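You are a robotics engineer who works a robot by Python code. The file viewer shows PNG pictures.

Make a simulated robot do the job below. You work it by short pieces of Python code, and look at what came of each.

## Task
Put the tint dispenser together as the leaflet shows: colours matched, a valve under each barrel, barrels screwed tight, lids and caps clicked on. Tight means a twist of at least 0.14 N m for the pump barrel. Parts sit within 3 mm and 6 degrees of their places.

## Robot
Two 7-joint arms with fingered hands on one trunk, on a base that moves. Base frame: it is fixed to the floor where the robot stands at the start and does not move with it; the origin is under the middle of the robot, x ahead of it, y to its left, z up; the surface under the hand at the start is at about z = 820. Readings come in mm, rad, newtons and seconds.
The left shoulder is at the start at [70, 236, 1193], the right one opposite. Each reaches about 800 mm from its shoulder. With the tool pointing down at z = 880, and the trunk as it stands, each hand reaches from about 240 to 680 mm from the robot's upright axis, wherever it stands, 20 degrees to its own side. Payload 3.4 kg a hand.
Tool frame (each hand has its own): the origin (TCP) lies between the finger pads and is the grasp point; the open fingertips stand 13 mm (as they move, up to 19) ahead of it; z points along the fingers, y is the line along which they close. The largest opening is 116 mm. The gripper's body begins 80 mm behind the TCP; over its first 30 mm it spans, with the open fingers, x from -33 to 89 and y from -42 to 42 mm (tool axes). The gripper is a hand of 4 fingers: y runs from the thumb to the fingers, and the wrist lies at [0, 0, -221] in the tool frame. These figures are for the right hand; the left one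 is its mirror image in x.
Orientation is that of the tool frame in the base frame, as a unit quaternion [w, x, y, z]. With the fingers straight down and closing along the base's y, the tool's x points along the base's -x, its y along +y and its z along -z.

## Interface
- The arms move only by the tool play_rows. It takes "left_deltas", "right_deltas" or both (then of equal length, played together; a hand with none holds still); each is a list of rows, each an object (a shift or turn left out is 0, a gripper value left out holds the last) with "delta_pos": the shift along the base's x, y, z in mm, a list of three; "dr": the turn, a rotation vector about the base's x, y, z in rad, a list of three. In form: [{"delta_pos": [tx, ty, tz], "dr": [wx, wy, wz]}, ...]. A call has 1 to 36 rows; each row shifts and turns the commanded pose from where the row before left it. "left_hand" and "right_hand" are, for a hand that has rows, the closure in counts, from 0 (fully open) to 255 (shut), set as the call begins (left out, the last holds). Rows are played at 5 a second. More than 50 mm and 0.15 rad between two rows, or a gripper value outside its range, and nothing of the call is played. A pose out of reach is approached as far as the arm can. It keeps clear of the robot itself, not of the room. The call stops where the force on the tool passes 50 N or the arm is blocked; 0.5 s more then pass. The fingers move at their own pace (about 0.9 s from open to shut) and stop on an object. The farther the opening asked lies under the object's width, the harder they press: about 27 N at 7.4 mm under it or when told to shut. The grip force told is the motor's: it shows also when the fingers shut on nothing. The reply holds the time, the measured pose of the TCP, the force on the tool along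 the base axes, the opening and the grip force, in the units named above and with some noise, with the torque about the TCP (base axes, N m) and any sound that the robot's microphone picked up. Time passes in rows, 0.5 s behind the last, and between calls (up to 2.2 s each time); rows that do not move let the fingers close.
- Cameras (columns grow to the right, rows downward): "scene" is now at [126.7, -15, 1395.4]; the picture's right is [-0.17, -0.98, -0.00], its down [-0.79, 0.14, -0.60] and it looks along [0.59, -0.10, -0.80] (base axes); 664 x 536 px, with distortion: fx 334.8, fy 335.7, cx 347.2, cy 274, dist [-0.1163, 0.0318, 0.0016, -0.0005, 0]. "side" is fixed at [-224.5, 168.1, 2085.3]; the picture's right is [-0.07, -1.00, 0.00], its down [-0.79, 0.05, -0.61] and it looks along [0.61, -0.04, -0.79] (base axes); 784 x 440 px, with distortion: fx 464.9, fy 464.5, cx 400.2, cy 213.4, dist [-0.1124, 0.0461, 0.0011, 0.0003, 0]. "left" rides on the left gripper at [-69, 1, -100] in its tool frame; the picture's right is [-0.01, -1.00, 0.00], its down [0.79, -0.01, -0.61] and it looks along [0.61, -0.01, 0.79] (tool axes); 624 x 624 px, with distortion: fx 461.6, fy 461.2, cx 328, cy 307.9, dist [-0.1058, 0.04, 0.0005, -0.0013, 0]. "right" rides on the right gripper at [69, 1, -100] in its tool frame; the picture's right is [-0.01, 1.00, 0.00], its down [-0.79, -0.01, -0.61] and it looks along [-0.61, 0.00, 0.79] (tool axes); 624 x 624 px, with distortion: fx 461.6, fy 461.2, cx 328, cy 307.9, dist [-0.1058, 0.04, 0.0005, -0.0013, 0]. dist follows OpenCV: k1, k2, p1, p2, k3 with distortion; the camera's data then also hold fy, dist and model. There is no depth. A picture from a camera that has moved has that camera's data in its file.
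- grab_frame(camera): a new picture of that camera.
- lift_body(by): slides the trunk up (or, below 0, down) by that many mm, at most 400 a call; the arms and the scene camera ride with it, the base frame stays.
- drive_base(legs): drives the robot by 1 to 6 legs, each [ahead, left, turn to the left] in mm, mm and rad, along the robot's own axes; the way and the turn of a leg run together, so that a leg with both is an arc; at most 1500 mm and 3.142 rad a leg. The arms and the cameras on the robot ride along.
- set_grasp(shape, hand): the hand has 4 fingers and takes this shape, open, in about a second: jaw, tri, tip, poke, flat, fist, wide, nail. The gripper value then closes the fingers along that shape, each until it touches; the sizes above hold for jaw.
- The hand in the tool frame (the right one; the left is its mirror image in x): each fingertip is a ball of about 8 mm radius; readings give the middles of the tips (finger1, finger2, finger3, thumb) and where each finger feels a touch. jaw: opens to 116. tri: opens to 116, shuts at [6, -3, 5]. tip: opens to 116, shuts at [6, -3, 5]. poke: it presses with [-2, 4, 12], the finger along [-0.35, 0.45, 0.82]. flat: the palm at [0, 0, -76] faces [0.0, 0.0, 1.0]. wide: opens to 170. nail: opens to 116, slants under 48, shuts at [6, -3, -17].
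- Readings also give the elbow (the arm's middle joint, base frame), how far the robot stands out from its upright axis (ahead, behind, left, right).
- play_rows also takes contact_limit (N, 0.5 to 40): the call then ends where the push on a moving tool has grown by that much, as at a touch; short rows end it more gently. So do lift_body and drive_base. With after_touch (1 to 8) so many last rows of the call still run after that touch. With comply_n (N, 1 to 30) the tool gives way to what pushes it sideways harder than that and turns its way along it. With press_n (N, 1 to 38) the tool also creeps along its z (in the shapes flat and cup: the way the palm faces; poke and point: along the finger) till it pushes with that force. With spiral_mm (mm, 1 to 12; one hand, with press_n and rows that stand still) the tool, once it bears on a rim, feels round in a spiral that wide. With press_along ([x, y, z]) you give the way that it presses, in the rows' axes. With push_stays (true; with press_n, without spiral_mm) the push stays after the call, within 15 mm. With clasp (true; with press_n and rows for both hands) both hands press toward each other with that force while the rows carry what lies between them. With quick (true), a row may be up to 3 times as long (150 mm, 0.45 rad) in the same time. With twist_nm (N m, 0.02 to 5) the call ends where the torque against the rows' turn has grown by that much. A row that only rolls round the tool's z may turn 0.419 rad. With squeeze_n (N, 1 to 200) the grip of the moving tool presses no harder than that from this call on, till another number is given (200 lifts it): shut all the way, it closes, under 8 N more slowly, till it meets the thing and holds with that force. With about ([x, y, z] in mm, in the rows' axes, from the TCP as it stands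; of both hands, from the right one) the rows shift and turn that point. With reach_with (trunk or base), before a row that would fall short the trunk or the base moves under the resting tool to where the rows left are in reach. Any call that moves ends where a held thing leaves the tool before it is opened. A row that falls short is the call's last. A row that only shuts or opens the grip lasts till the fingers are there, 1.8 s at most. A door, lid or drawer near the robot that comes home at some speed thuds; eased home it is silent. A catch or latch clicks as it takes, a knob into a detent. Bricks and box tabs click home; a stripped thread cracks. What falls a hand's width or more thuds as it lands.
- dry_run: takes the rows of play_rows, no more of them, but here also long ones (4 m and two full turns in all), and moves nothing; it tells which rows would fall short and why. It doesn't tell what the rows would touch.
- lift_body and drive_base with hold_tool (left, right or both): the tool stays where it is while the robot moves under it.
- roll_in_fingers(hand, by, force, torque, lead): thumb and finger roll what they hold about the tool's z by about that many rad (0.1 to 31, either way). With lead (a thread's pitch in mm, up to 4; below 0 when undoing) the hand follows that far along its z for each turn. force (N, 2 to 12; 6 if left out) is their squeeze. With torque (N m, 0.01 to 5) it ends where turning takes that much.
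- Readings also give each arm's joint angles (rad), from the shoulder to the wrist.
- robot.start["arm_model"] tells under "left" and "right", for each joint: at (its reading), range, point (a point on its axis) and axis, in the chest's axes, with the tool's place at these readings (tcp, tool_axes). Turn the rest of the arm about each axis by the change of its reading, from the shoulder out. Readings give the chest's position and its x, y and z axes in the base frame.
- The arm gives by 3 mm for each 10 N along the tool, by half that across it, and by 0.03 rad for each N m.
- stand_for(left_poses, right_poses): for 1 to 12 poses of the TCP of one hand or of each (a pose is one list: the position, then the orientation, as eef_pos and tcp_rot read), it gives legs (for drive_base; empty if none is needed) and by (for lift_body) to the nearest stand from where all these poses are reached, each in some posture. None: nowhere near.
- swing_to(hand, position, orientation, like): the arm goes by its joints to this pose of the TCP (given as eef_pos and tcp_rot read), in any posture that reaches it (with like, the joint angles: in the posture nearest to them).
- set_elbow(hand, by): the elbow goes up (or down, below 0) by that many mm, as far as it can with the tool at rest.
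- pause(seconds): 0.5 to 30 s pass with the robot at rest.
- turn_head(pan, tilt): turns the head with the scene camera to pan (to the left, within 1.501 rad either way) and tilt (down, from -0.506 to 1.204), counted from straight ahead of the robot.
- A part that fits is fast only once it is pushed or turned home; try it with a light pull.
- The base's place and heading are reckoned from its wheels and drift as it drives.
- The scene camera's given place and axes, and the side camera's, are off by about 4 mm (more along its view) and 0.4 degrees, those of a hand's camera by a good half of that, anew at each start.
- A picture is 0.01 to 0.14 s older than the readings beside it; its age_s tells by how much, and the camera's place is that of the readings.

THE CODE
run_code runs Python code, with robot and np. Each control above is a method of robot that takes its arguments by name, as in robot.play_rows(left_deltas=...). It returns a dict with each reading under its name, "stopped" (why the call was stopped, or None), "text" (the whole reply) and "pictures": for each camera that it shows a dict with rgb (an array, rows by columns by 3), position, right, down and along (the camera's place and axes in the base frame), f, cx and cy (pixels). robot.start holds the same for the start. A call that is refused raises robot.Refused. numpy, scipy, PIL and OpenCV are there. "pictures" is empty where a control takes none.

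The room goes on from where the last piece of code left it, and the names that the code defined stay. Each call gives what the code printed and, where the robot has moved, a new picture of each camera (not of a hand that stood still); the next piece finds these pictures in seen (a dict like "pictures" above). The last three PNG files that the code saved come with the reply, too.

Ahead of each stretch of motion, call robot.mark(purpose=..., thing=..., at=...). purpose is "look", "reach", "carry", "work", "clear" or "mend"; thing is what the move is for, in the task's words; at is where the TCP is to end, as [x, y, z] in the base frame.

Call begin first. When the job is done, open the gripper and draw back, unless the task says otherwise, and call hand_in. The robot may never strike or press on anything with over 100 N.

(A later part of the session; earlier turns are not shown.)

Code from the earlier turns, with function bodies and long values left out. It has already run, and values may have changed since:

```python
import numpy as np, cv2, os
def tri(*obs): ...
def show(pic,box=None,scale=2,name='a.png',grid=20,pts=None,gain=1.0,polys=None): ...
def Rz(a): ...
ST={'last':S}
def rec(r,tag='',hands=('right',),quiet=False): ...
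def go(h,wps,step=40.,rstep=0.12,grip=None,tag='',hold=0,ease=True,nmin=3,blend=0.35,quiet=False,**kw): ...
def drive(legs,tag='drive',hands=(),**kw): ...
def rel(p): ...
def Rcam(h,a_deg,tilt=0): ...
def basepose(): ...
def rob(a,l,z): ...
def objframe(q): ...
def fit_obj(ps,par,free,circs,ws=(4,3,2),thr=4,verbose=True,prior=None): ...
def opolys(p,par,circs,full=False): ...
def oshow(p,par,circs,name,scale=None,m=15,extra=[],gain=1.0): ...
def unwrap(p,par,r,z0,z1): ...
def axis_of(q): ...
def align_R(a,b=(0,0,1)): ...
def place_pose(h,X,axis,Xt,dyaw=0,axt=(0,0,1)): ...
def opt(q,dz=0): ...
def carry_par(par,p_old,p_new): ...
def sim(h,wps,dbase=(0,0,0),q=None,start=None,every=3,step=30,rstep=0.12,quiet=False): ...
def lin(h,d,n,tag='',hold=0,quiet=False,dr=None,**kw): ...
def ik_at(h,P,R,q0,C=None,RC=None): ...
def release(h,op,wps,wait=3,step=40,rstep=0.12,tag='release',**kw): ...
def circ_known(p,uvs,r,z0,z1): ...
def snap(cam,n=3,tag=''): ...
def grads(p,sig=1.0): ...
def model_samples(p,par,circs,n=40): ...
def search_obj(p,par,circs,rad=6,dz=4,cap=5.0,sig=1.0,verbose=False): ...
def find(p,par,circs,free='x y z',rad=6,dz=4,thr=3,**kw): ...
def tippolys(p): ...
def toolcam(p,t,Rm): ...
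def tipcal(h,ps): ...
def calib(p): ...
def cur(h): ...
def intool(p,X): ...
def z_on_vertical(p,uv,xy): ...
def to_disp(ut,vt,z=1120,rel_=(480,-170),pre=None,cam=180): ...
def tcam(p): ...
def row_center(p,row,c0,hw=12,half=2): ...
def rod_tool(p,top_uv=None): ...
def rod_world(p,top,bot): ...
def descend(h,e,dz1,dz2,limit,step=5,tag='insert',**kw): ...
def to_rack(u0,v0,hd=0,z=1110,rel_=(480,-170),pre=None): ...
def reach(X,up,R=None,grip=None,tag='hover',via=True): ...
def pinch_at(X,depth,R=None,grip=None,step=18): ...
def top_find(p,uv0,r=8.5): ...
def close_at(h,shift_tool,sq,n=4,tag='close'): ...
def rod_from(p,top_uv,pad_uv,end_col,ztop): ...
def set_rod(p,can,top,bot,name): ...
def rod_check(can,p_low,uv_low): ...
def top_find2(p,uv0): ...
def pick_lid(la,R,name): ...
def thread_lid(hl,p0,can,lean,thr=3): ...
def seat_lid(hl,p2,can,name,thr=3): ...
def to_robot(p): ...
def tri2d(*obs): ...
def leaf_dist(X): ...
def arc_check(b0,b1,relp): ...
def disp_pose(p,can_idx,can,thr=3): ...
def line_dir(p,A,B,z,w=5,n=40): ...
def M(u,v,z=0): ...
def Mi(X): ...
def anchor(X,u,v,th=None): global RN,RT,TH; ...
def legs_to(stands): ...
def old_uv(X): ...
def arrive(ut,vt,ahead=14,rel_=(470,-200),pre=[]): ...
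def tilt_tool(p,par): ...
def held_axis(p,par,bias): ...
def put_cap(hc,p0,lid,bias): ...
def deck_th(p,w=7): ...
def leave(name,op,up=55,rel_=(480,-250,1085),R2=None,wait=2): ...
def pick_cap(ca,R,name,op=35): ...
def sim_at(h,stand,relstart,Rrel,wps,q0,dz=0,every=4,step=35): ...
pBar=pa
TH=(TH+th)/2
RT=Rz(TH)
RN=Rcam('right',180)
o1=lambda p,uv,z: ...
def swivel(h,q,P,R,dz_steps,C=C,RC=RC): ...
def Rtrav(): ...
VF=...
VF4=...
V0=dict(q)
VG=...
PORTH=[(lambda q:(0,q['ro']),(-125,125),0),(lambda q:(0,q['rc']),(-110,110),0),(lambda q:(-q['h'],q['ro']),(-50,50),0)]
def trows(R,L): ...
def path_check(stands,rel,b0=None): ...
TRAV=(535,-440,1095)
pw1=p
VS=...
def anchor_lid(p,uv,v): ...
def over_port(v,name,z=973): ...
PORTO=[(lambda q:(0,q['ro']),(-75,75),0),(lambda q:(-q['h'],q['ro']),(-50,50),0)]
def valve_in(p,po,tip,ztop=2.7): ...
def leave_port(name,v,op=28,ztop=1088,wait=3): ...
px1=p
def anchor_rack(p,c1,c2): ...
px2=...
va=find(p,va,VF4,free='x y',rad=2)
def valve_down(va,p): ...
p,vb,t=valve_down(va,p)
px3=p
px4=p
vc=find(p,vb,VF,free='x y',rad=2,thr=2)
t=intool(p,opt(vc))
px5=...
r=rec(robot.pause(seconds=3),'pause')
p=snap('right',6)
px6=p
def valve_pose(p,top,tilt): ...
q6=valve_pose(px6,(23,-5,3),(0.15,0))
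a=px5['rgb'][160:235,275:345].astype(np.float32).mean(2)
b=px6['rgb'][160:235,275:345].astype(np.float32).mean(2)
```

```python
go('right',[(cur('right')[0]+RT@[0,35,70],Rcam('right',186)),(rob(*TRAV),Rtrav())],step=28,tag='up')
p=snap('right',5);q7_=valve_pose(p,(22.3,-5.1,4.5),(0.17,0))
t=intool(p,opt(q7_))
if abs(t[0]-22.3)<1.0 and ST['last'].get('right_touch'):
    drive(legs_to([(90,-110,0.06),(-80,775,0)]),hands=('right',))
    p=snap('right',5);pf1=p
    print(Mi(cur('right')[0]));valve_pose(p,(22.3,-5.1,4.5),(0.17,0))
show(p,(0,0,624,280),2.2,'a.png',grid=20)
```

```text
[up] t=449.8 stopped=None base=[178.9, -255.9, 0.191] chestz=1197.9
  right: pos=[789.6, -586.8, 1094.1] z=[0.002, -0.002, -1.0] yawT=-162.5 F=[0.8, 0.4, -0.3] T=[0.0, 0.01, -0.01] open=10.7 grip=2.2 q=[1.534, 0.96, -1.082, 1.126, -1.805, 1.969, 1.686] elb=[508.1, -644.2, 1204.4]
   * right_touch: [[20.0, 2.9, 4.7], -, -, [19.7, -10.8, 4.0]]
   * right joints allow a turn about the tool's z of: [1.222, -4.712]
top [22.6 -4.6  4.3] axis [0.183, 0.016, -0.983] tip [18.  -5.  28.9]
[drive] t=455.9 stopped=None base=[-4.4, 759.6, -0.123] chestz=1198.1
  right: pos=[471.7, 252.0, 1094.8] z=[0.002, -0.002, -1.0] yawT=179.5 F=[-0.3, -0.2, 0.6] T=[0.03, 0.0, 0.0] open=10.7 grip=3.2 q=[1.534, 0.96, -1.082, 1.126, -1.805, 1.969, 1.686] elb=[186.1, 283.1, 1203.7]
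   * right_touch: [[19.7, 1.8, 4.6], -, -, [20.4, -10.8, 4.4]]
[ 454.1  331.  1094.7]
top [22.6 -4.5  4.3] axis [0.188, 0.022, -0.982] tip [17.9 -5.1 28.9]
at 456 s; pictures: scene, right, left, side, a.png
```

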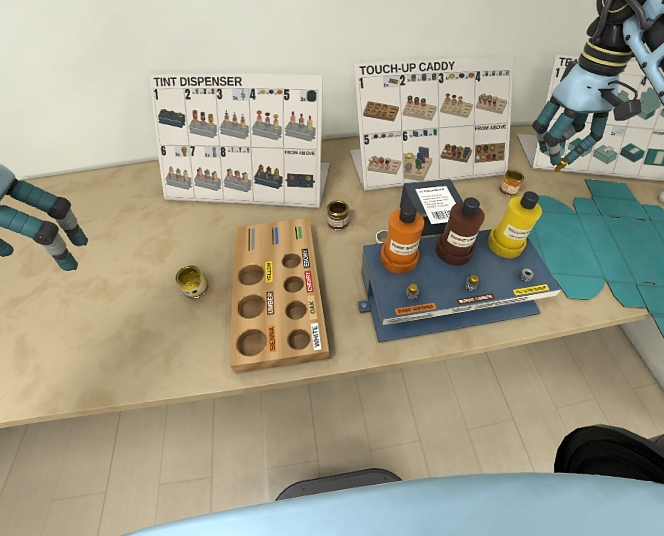

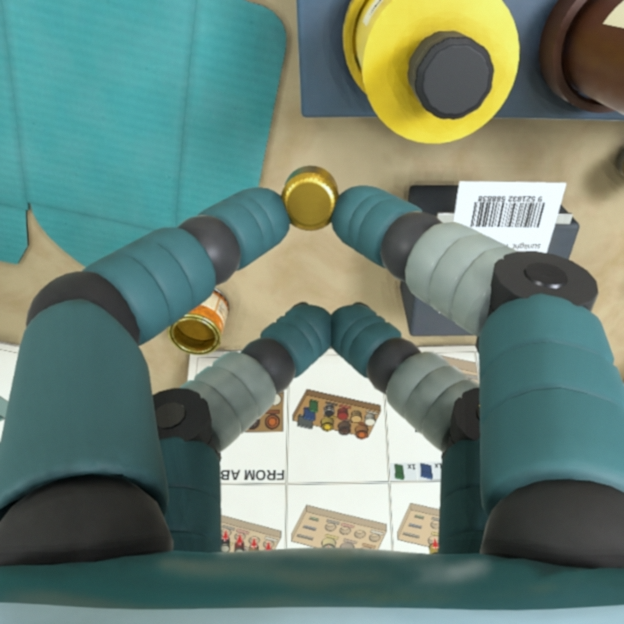

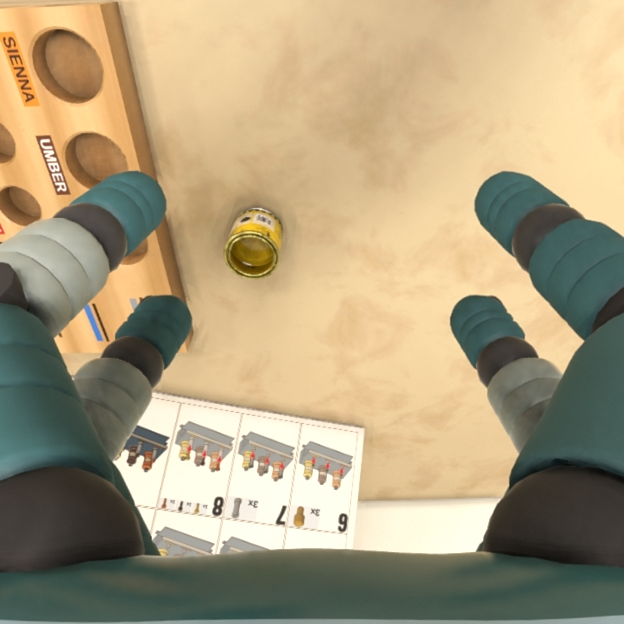

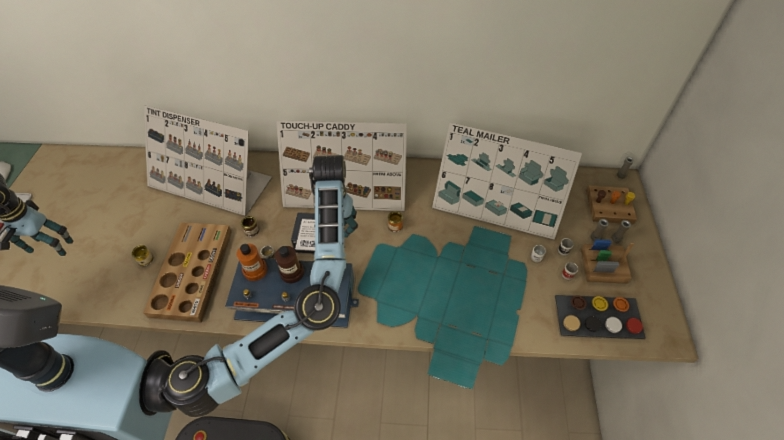

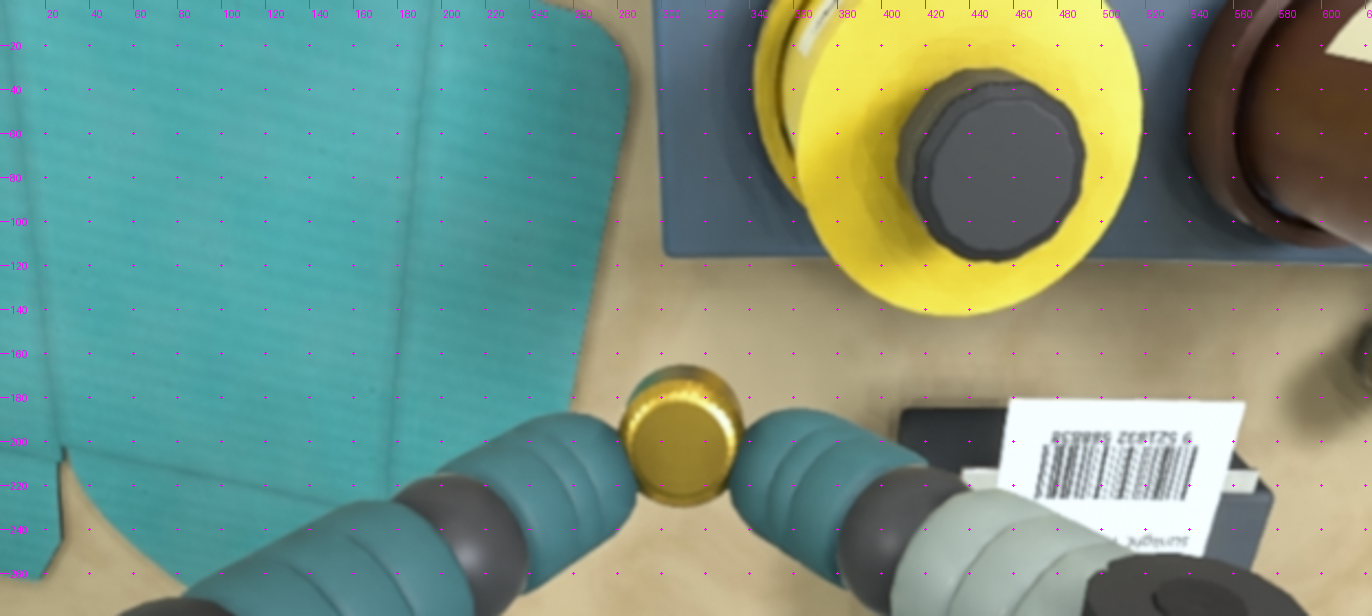

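```python
lb=anchor_lid(p,(440,52),385)
robot.mark(purpose='carry',thing='valve 3',at=[float(x) for x in M(350,390,943)])
go('right',[(M(344,384,1087),RN),(M(343,390,1020),RN),(M(346,390,975),RN)],step=28,tag='over port')
p=snap('right',6);pf2=p;X=M(328,385,925.6)
po=find(p,dict(x=X[0],y=X[1],z=925.6,ro=10.65,rc=5.95,h=13.),PORTH,free='x y z',rad=5,dz=1.5);print(Mi(opt(po)),intool(p,opt(po)))
q=valve_pose(p,(22.6,-4.6,4.3),(0.18,0))
show(p,(260,105,360,245),7,'a.png',grid=10,polys=opolys(p,q,VG)+opolys(p,po,PORTH))
```

```text
{'x': 436.36, 'y': 298.93, 'z': 1008.7, 'r': 29.3} n 47 inl 47 med 0.07
anchor shift [  2.7 -11.6   0. ] TH -0.1137
deck edge u 455.1 dth deg -0.06 n 32 span 182
anchor shift [-0.4  0.5  0. ] TH -0.1148
[over port] t=458.6 stopped=None base=[-4.4, 759.6, -0.123] chestz=1197.5
  right: pos=[370.8, 312.4, 975.0] z=[-0.002, 0.002, -1.0] yawT=179.9 F=[-0.4, -0.2, -0.2] T=[0.0, 0.0, 0.01] open=9.9 grip=3.7 q=[1.208, 1.403, -1.173, 1.866, -1.616, 1.623, 2.014] elb=[70.4, 239.3, 1184.6]
   * right_touch: [[20.1, 2.2, 5.2], -, -, [19.9, -11.1, 5.2]]
   * right joints allow a turn about the tool's z of: [0.873, -4.887]
{'x': 353.48, 'y': 309.89, 'z': 924.9, 'ro': 10.65, 'rc': 5.95, 'h': 13.0} n 99 inl 70 med 0.28
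[327.4 386.4 924.9] [17.2 -4.8 50.2]
top [23.  -4.4  4.2] axis [0.194, 0.056, -0.979] tip [18.2 -5.7 28.7]
at 459 s; pictures: scene, right, side, a.png
```

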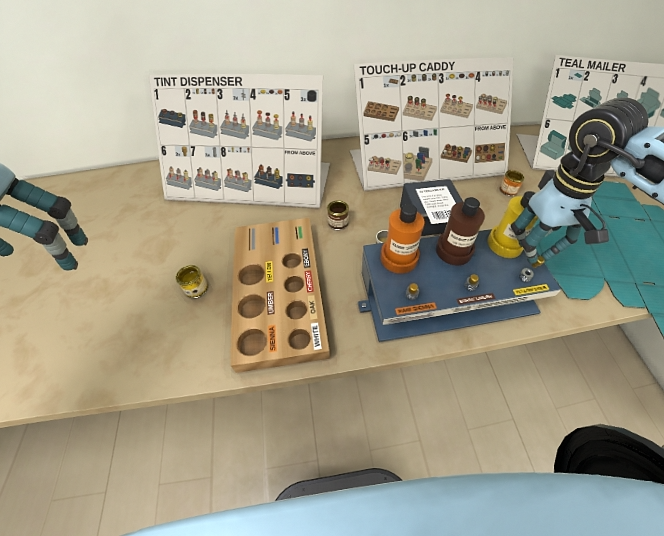

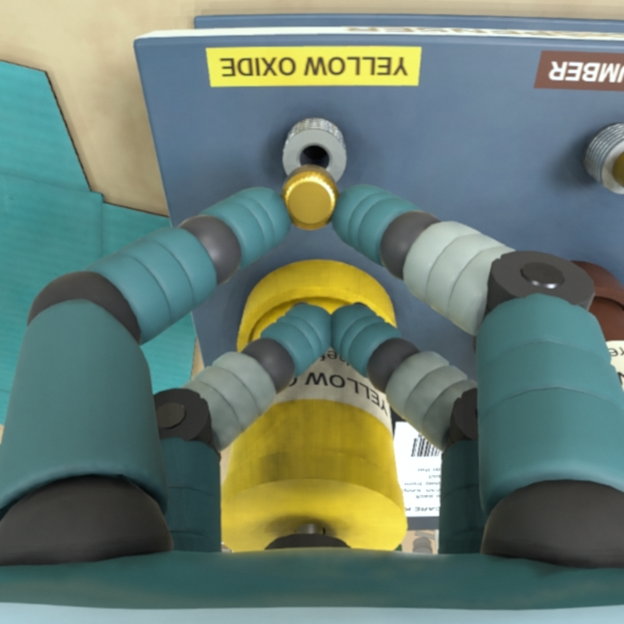

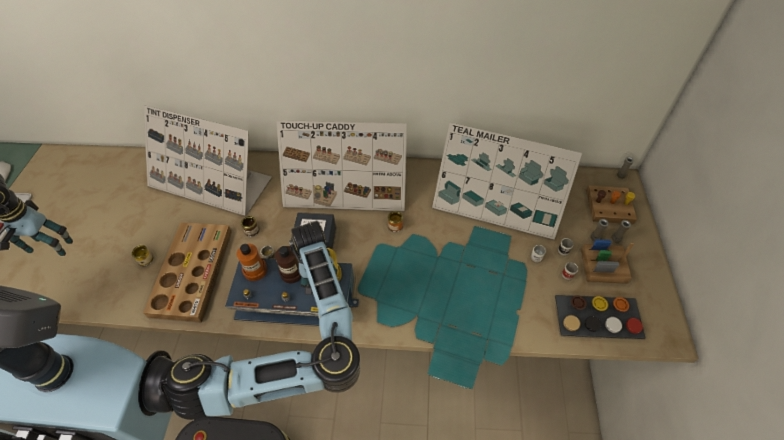

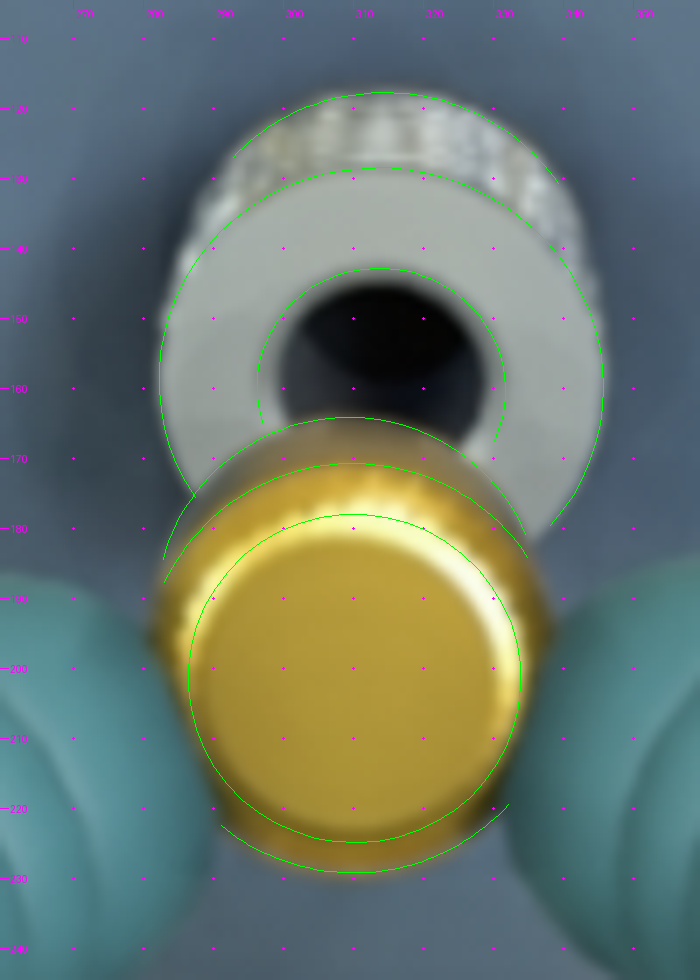

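```python
tip=np.array([18.2,-5.2,28.7]);po['z']=925.3;po=fit_obj(p,po,'x y',PORTH,ws=(2,1.5))
t=intool(p,opt(po));R=cur('right')[1];gap=t[2]-tip[2]
rec(robot.play_rows(right_deltas=trows(R,[((t[0]-tip[0])/2,(t[1]-tip[1])/2,(gap-3.5)/2)]*2)),'near')
p=snap('right',6);pf3=p;p2=fit_obj(p,search_obj(p,po,PORTO,2.5,0),'x y',PORTO,ws=(2,1.5));t=intool(p,opt(p2));print('port in tool',t)
q=valve_pose(p,(22.8,-4.5,4.3),(0.19,0))
show(p,(260,115,360,245),7,'a.png',grid=10,polys=opolys(p,p2,PORTO))
e=t[:2]-tip[:2]
if np.abs(e).max()<1.6:
    if np.abs(e).max()<0.6: e*=0
    g=t[2]-tip[2]
    rows=trows(R,[(e[0]*0.8,e[1]*0.8,g-1.5),(0,0,1.5),(-0.2,0,1.5),(-0.2,0,1.5),(-0.6,0,2),(-1.0,-0.2,2)])
    rec(robot.play_rows(right_deltas=rows,contact_limit=2),'insert')
    p=snap('right',6);pf4=p;p3=fit_obj(p,search_obj(p,p2,PORTO,2.5,0),'x y',PORTO,ws=(2,1.5));print('port in tool',intool(p,opt(p3)))
    q=valve_pose(p,(22.8,-4.5,4.3),(0.17,0))
    show(p,(260,115,360,245),7,'b.png',grid=10,polys=opolys(p,p3,PORTO)+opolys(p,q,VG))
```

```text
{'x': 353.38, 'y': 309.91, 'z': 925.3, 'ro': 10.65, 'rc': 5.95, 'h': 13.0} n 99 inl 71 med 0.3
[near] t=459.6 stopped=None base=[-4.4, 759.6, -0.123] chestz=1197.5
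  right: pos=[372.6, 313.7, 957.8] z=[-0.002, 0.0, -1.0] yawT=179.9 F=[0.3, 0.0, -0.7] T=[0.0, -0.01, 0.0] open=10.0 grip=3.3 q=[1.175, 1.4, -1.19, 1.862, -1.637, 1.58, 2.016] elb=[74.7, 243.7, 1180.4]
   * right_touch: [[20.3, 2.5, 4.9], -, -, [19.7, -10.5, 4.6]]
   * right joints allow a turn about the tool's z of: [0.873, -4.887]
{'x': 353.9, 'y': 309.72, 'z': 925.3, 'ro': 10.65, 'rc': 5.95, 'h': 13.0} n 86 inl 57 med 0.36
port in tool [18.  -6.  32.8]
top [23.  -4.4  4. ] axis [0.182, 0.058, -0.982] tip [18.5 -5.8 28.6]
[insert] t=461.5 stopped=None base=[-4.4, 759.6, -0.123] chestz=1197.5
  right: pos=[374.3, 312.3, 946.4] z=[-0.004, 0.002, -1.0] yawT=179.9 F=[0.7, 0.9, -0.2] T=[0.02, 0.0, 0.01] open=10.1 grip=2.9 q=[1.155, 1.391, -1.201, 1.845, -1.651, 1.552, 2.007] elb=[74.7, 241.9, 1176.9]
   * right_touch: [[19.6, 3.2, 4.8], -, -, [19.7, -11.0, 4.0]]
   * right joints allow a turn about the tool's z of: [0.873, -4.887]
{'x': 353.13, 'y': 309.7, 'z': 925.3, 'ro': 10.65, 'rc': 5.95, 'h': 13.0} n 88 inl 56 med 0.41
port in tool [20.4 -4.3 21.5]
top [23.  -4.5  3.8] axis [0.134, 0.017, -0.991] tip [19.6 -4.9 28.5]
at 461 s; pictures: scene, right, side, a.png, b.png
```

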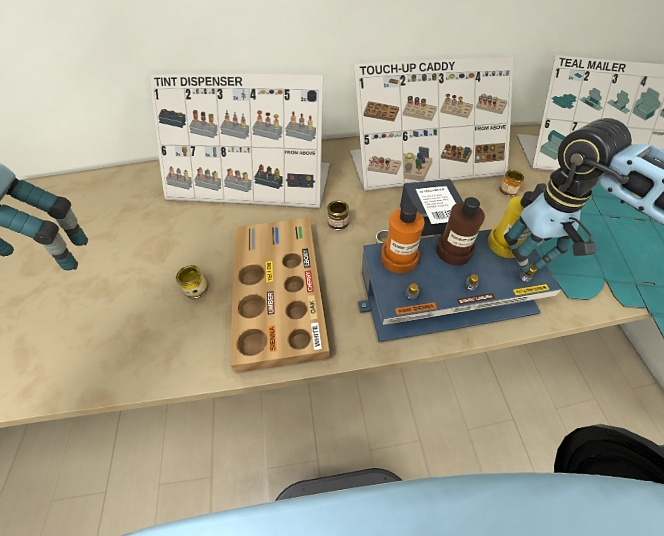

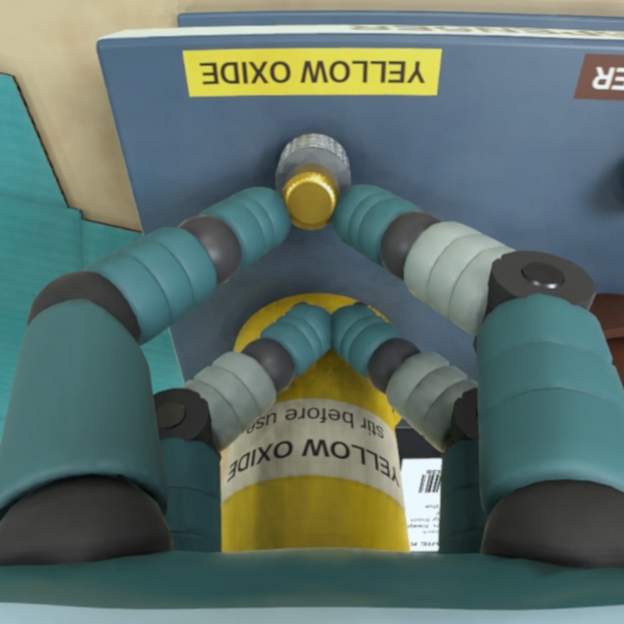

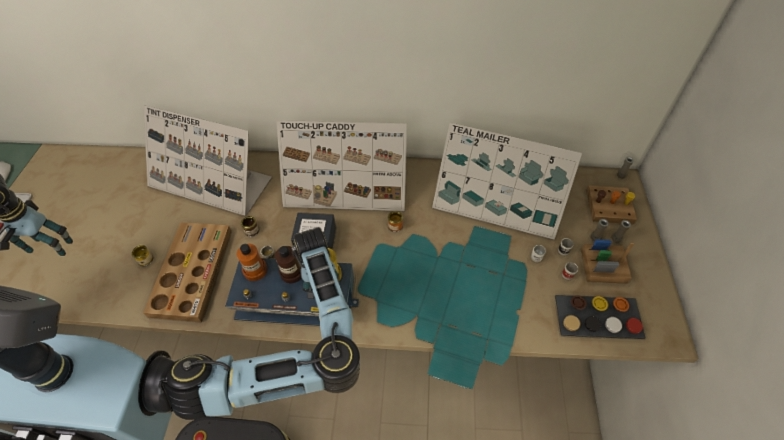

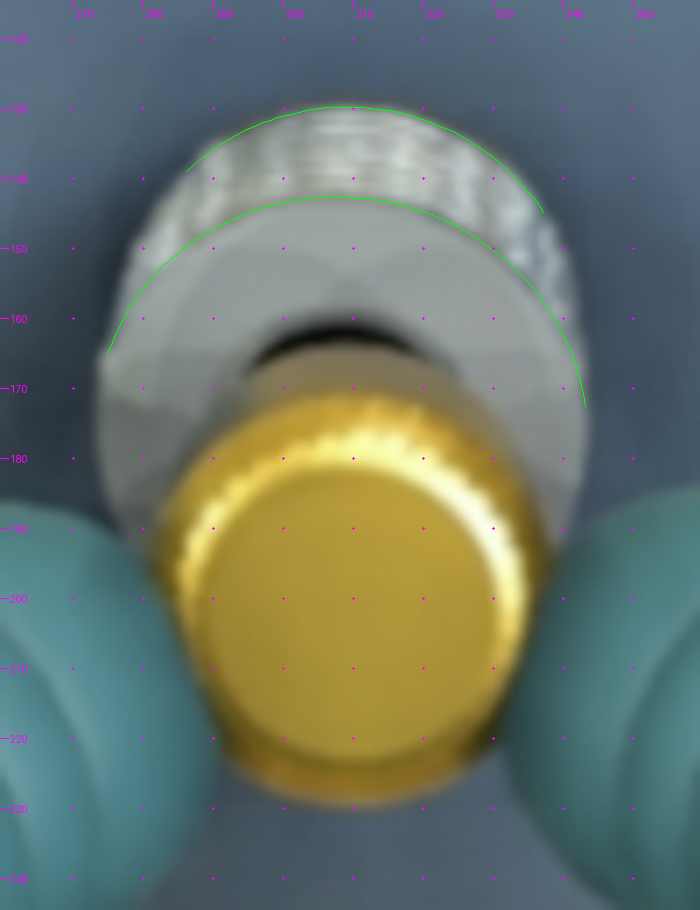

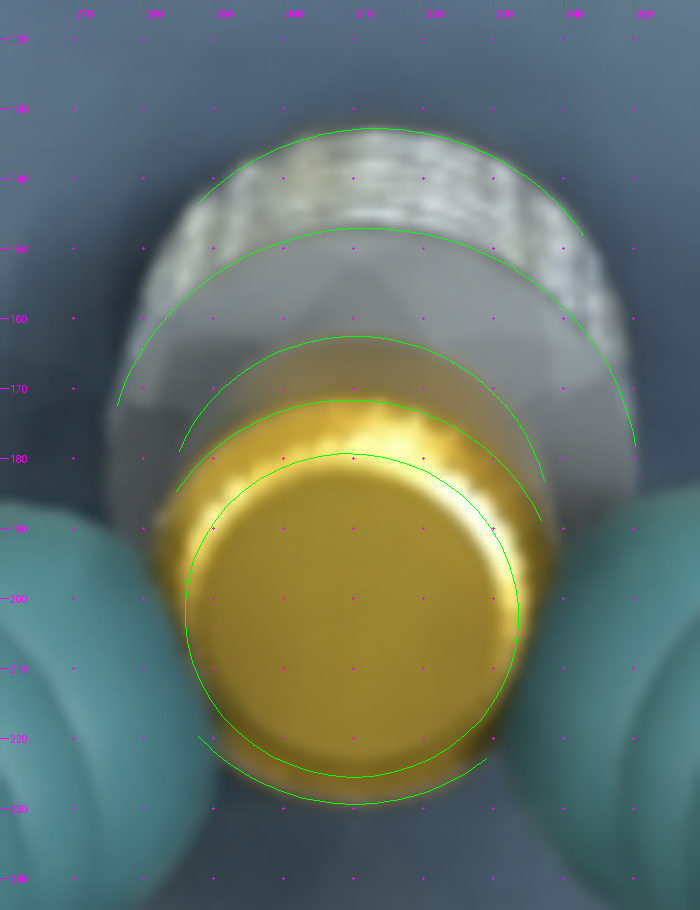

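```python
R=cur('right')[1]
rec(robot.play_rows(right_deltas=trows(R,[(-0.6,0,1.7),(-0.5,0,1.7),(-0.3,0,1.6)]),contact_limit=2),'seat')
p=snap('right',6);pf5=p;p3=fit_obj(p,search_obj(p,p3,PORTO,2.5,0),'x y',PORTO,ws=(2,1.5));print('port in tool',intool(p,opt(p3)))
q=valve_pose(p,(22.8,-4.5,4.),(0.08,0))
show(px2,(200,320,330,560),4,'a.png',grid=20,gain=1.4)
show(pBar,(340,0,490,120),7,'b.png',grid=20,gain=1.2)
show(pw1,(70,90,180,190),9,'c.png',grid=20,gain=1.3)
```

```text
[seat] t=462.6 stopped=None base=[-4.4, 759.6, -0.123] chestz=1197.5
  right: pos=[377.0, 311.8, 941.1] z=[-0.002, 0.0, -1.0] yawT=179.9 F=[0.4, -0.9, 0.3] T=[-0.02, -0.02, 0.03] open=10.1 grip=2.9 q=[1.148, 1.382, -1.206, 1.838, -1.66, 1.539, 2.007] elb=[77.0, 245.0, 1178.3]
   * right_touch: [[21.4, 1.9, 4.6], -, -, [19.9, -10.5, 4.3]]
   * right joints allow a turn about the tool's z of: [0.873, -4.887]
{'x': 353.37, 'y': 310.6, 'z': 925.3, 'ro': 10.65, 'rc': 5.95, 'h': 13.0} n 89 inl 60 med 0.33
port in tool [22.5 -4.6 15.9]
top [23.3 -4.9  4.4] axis [0.073, -0.028, -0.997] tip [21.5 -4.2 29.3]
at 463 s; pictures: scene, right, side, a.png, b.png, c.png
```

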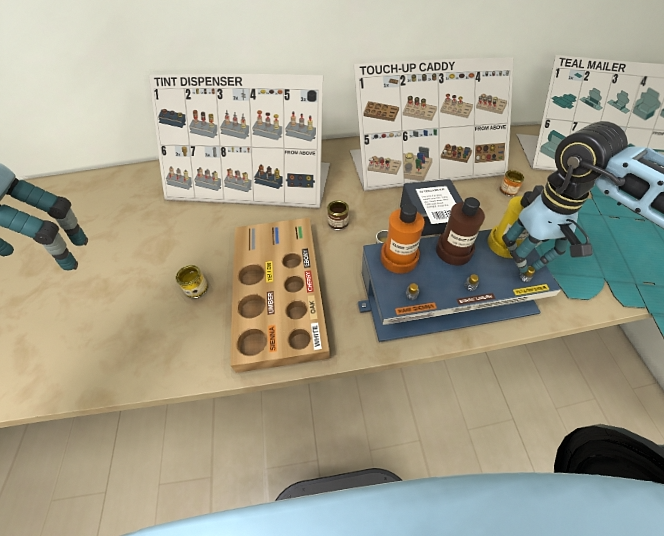

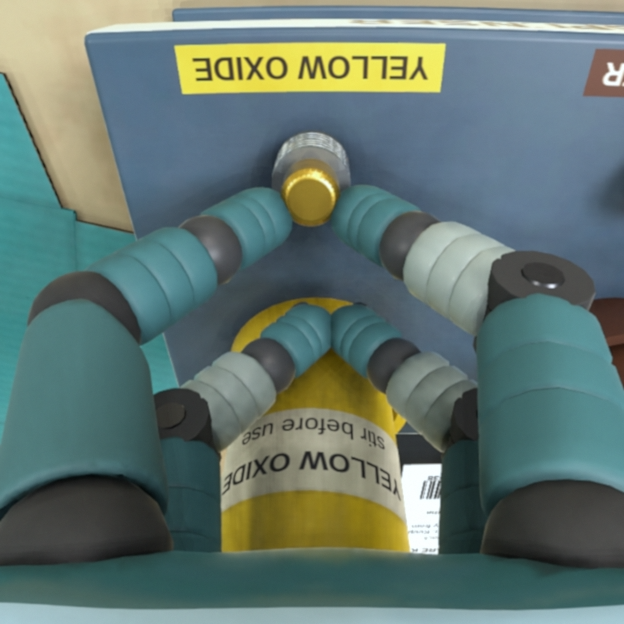

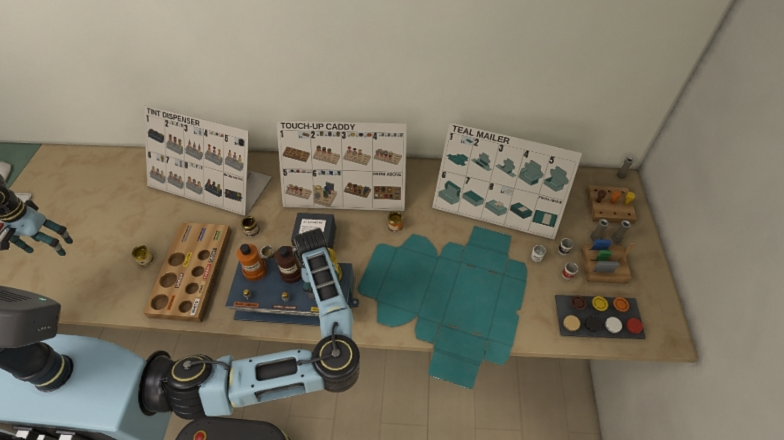

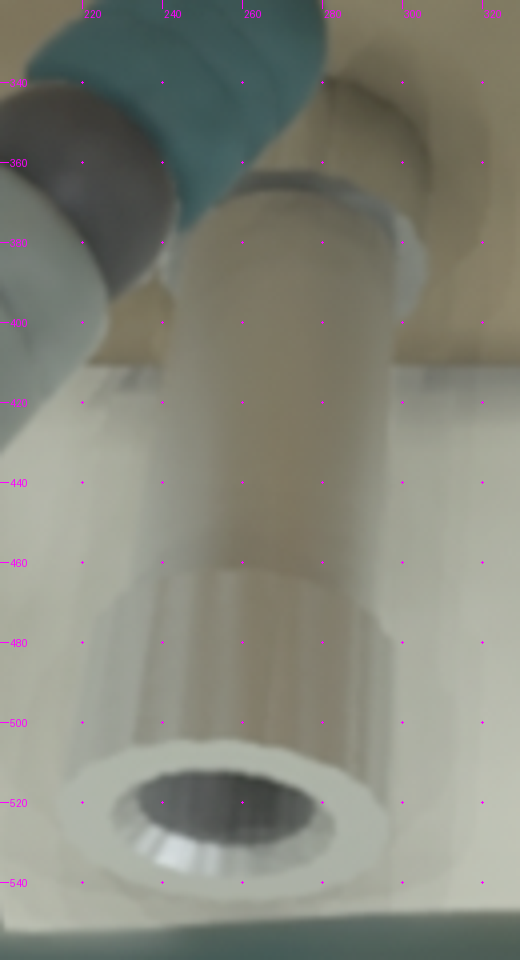

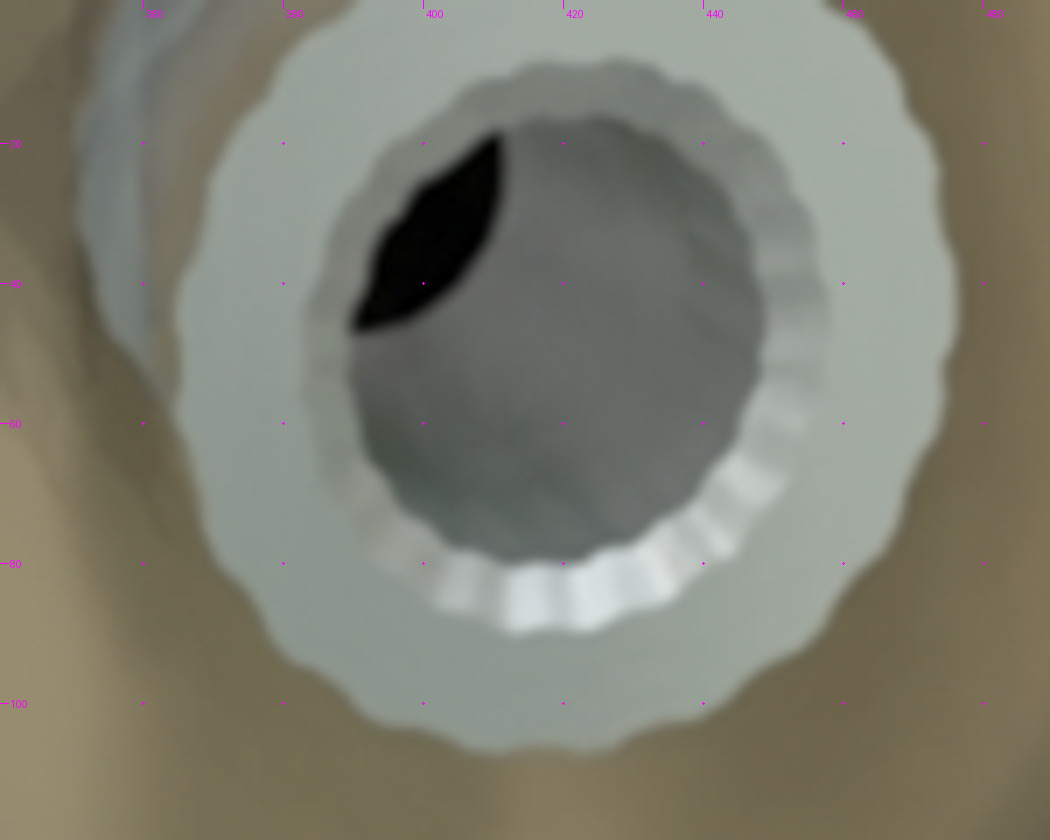

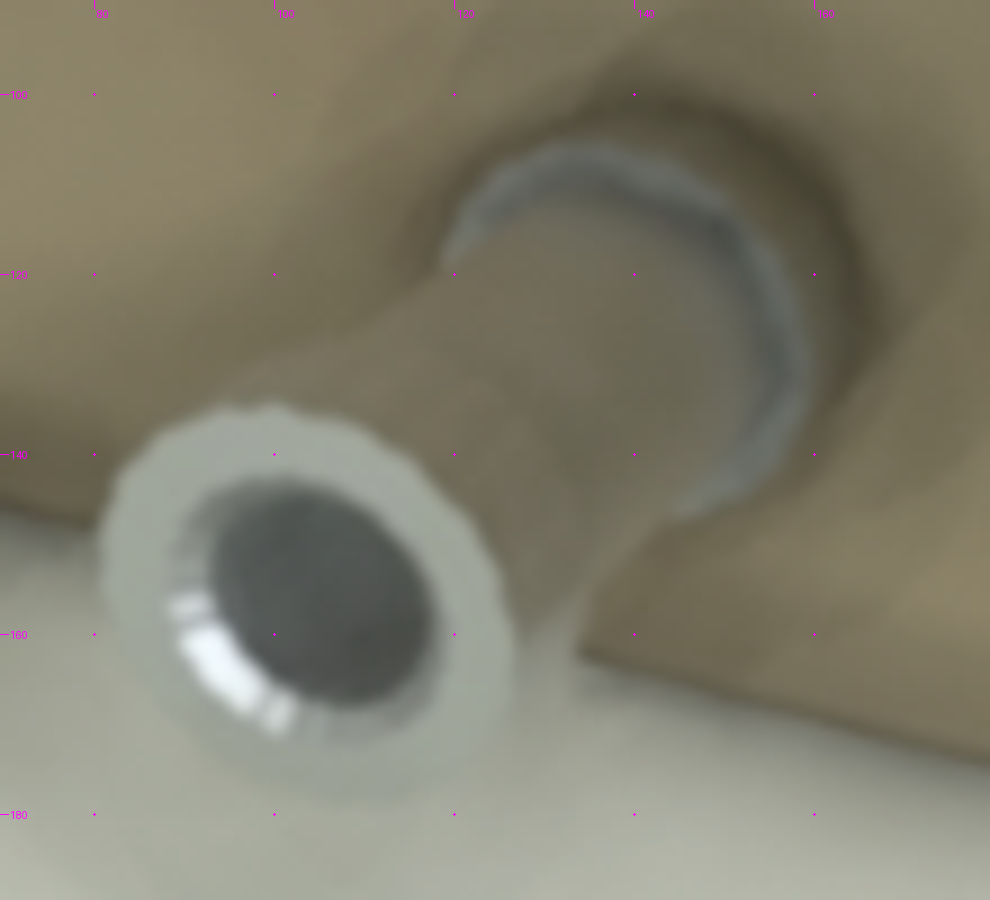

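```python
X,res=tri((px1,(63.5,164.5)),(px2,(255.3,524.3)),(px5,(258.5,467)));print(X,res)
BAR=[(lambda q:(0,q['ro']),None,0),(lambda q:(0,q['rc']),None,0)]
b3=dict(x=X[0],y=X[1],z=X[2],ro=15.,rc=10.)
b3=fit_obj([px1,px2,px5],b3,'x y z ro rc',BAR,ws=(3,2,1.5),thr=2)
BAR2=BAR+[(lambda q:(-q['k'],q['ro']),(-50,50),0),(lambda q:(-q['n'],q['rn']),(-100,100),0),(lambda q:(-q['n'],q['rb']),(-70,70),0),(lambda q:(-q['H'],q['rn']),(-60,20),0)]
b3.update(k=20,n=68,rn=16.5,rb=13,H=b3['z']-820)
show(px2,(200,320,330,560),4,'a.png',grid=0,gain=1.4,polys=opolys(px2,b3,BAR2))
show(px1,(30,95,150,195),8,'b.png',grid=0,gain=1.4,polys=opolys(px1,b3,BAR2))
show(px3,(200,340,330,560),4,'c.png',grid=0,gain=1.4,polys=opolys(px3,b3,BAR2))
```

```text
[ 858.7 -748.9  906.3] [0.1 0.1 0.2]
{'x': 859.31, 'y': -748.89, 'z': 906.35, 'ro': 14.84, 'rc': 9.93} n 269 inl 245 med 0.29
at 463 s; pictures: a.png, b.png, c.png
```

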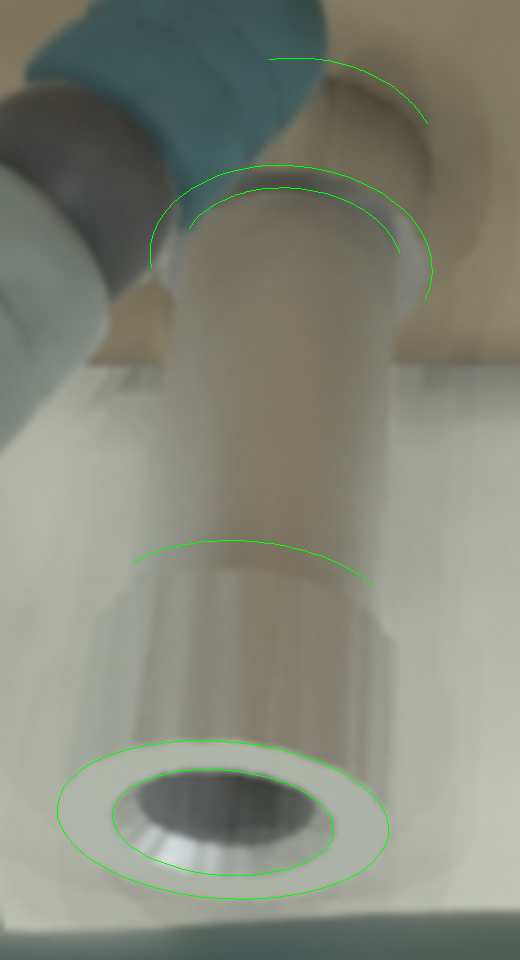

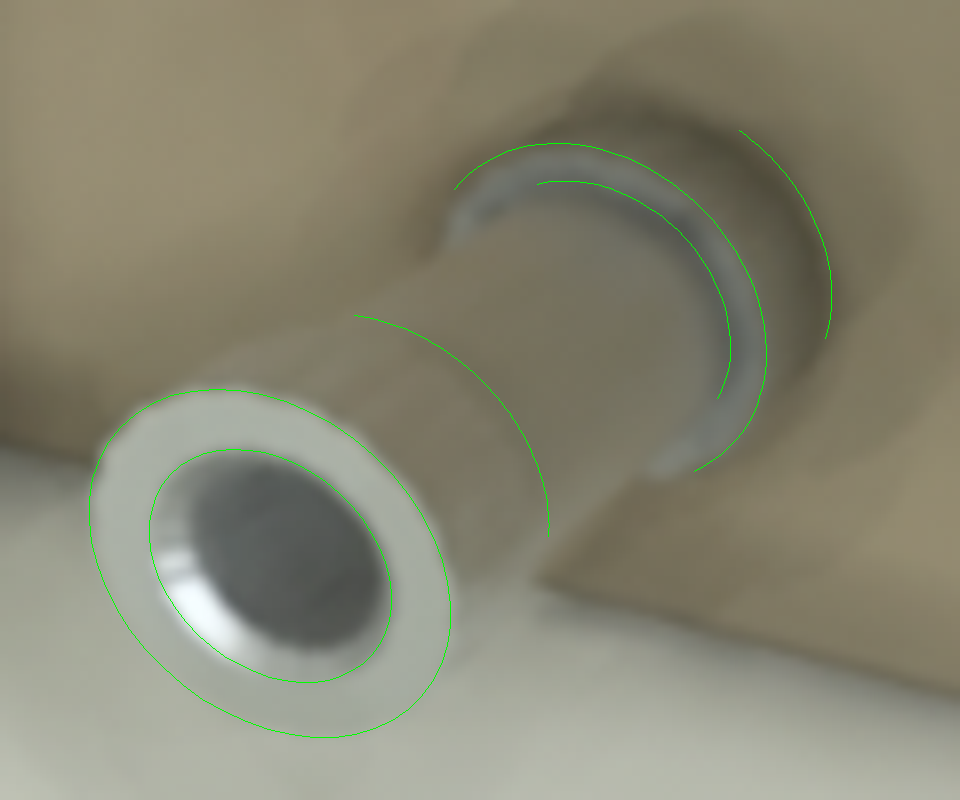

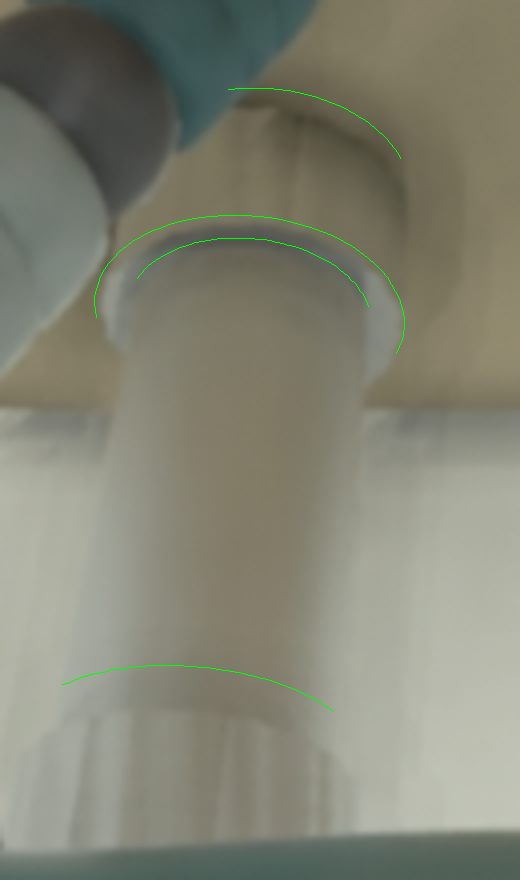

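```python
anchor(opt(p3),328,385)
TRB=(530,-355,1095)
def Rrel(deg): return Rz(basepose()[2]-TH)@Rcam('right',deg)
P,R=cur('right')
wps=[(P+RT@[-3,0,25],R),(M(340,388,1072),RN),(M(395,395,1092),Rcam('right',245)),(rob(*TRB),Rrel(310))]
o=sim('right',wps,quiet=True);print(len(o),np.round(o[-1][0],2),o[-1][2])
robot.mark(purpose='clear',thing='valve 3',at=[float(x) for x in rob(*TRB)])
release('right',32,wps,wait=3,step=38,rstep=0.145)
s=snap('scene',5);show(s,(390,240,560,320),7,'b.png',grid=0)
path_check([(120,-110,0)],TRB)
```

```text
anchor shift [-0.8  2.1  0. ] TH -0.1148
26 [ 1.5  0.9 -1.1  1.3 -1.7  2.  -0.3] 0.0002311161049142808
[release] t=468.9 stopped=None base=[-4.4, 759.6, -0.123] chestz=1197.5
  right: pos=[477.5, 341.4, 1095.5] z=[0.001, 0.002, -1.0] yawT=-50.4 F=[0.1, -0.7, 0.5] T=[0.0, -0.01, -0.02] open=31.9 grip=0.0 q=[1.63, 0.937, -1.274, 1.344, -1.614, 1.911, -0.29] elb=[191.0, 290.2, 1215.9]
   * right joints allow a turn about the tool's z of: [3.316, -2.618]
leaflet clearance 122 vmin -530 hand end [ 650. -465. 1095.]
at 469 s; pictures: scene, right, side, b.png
```

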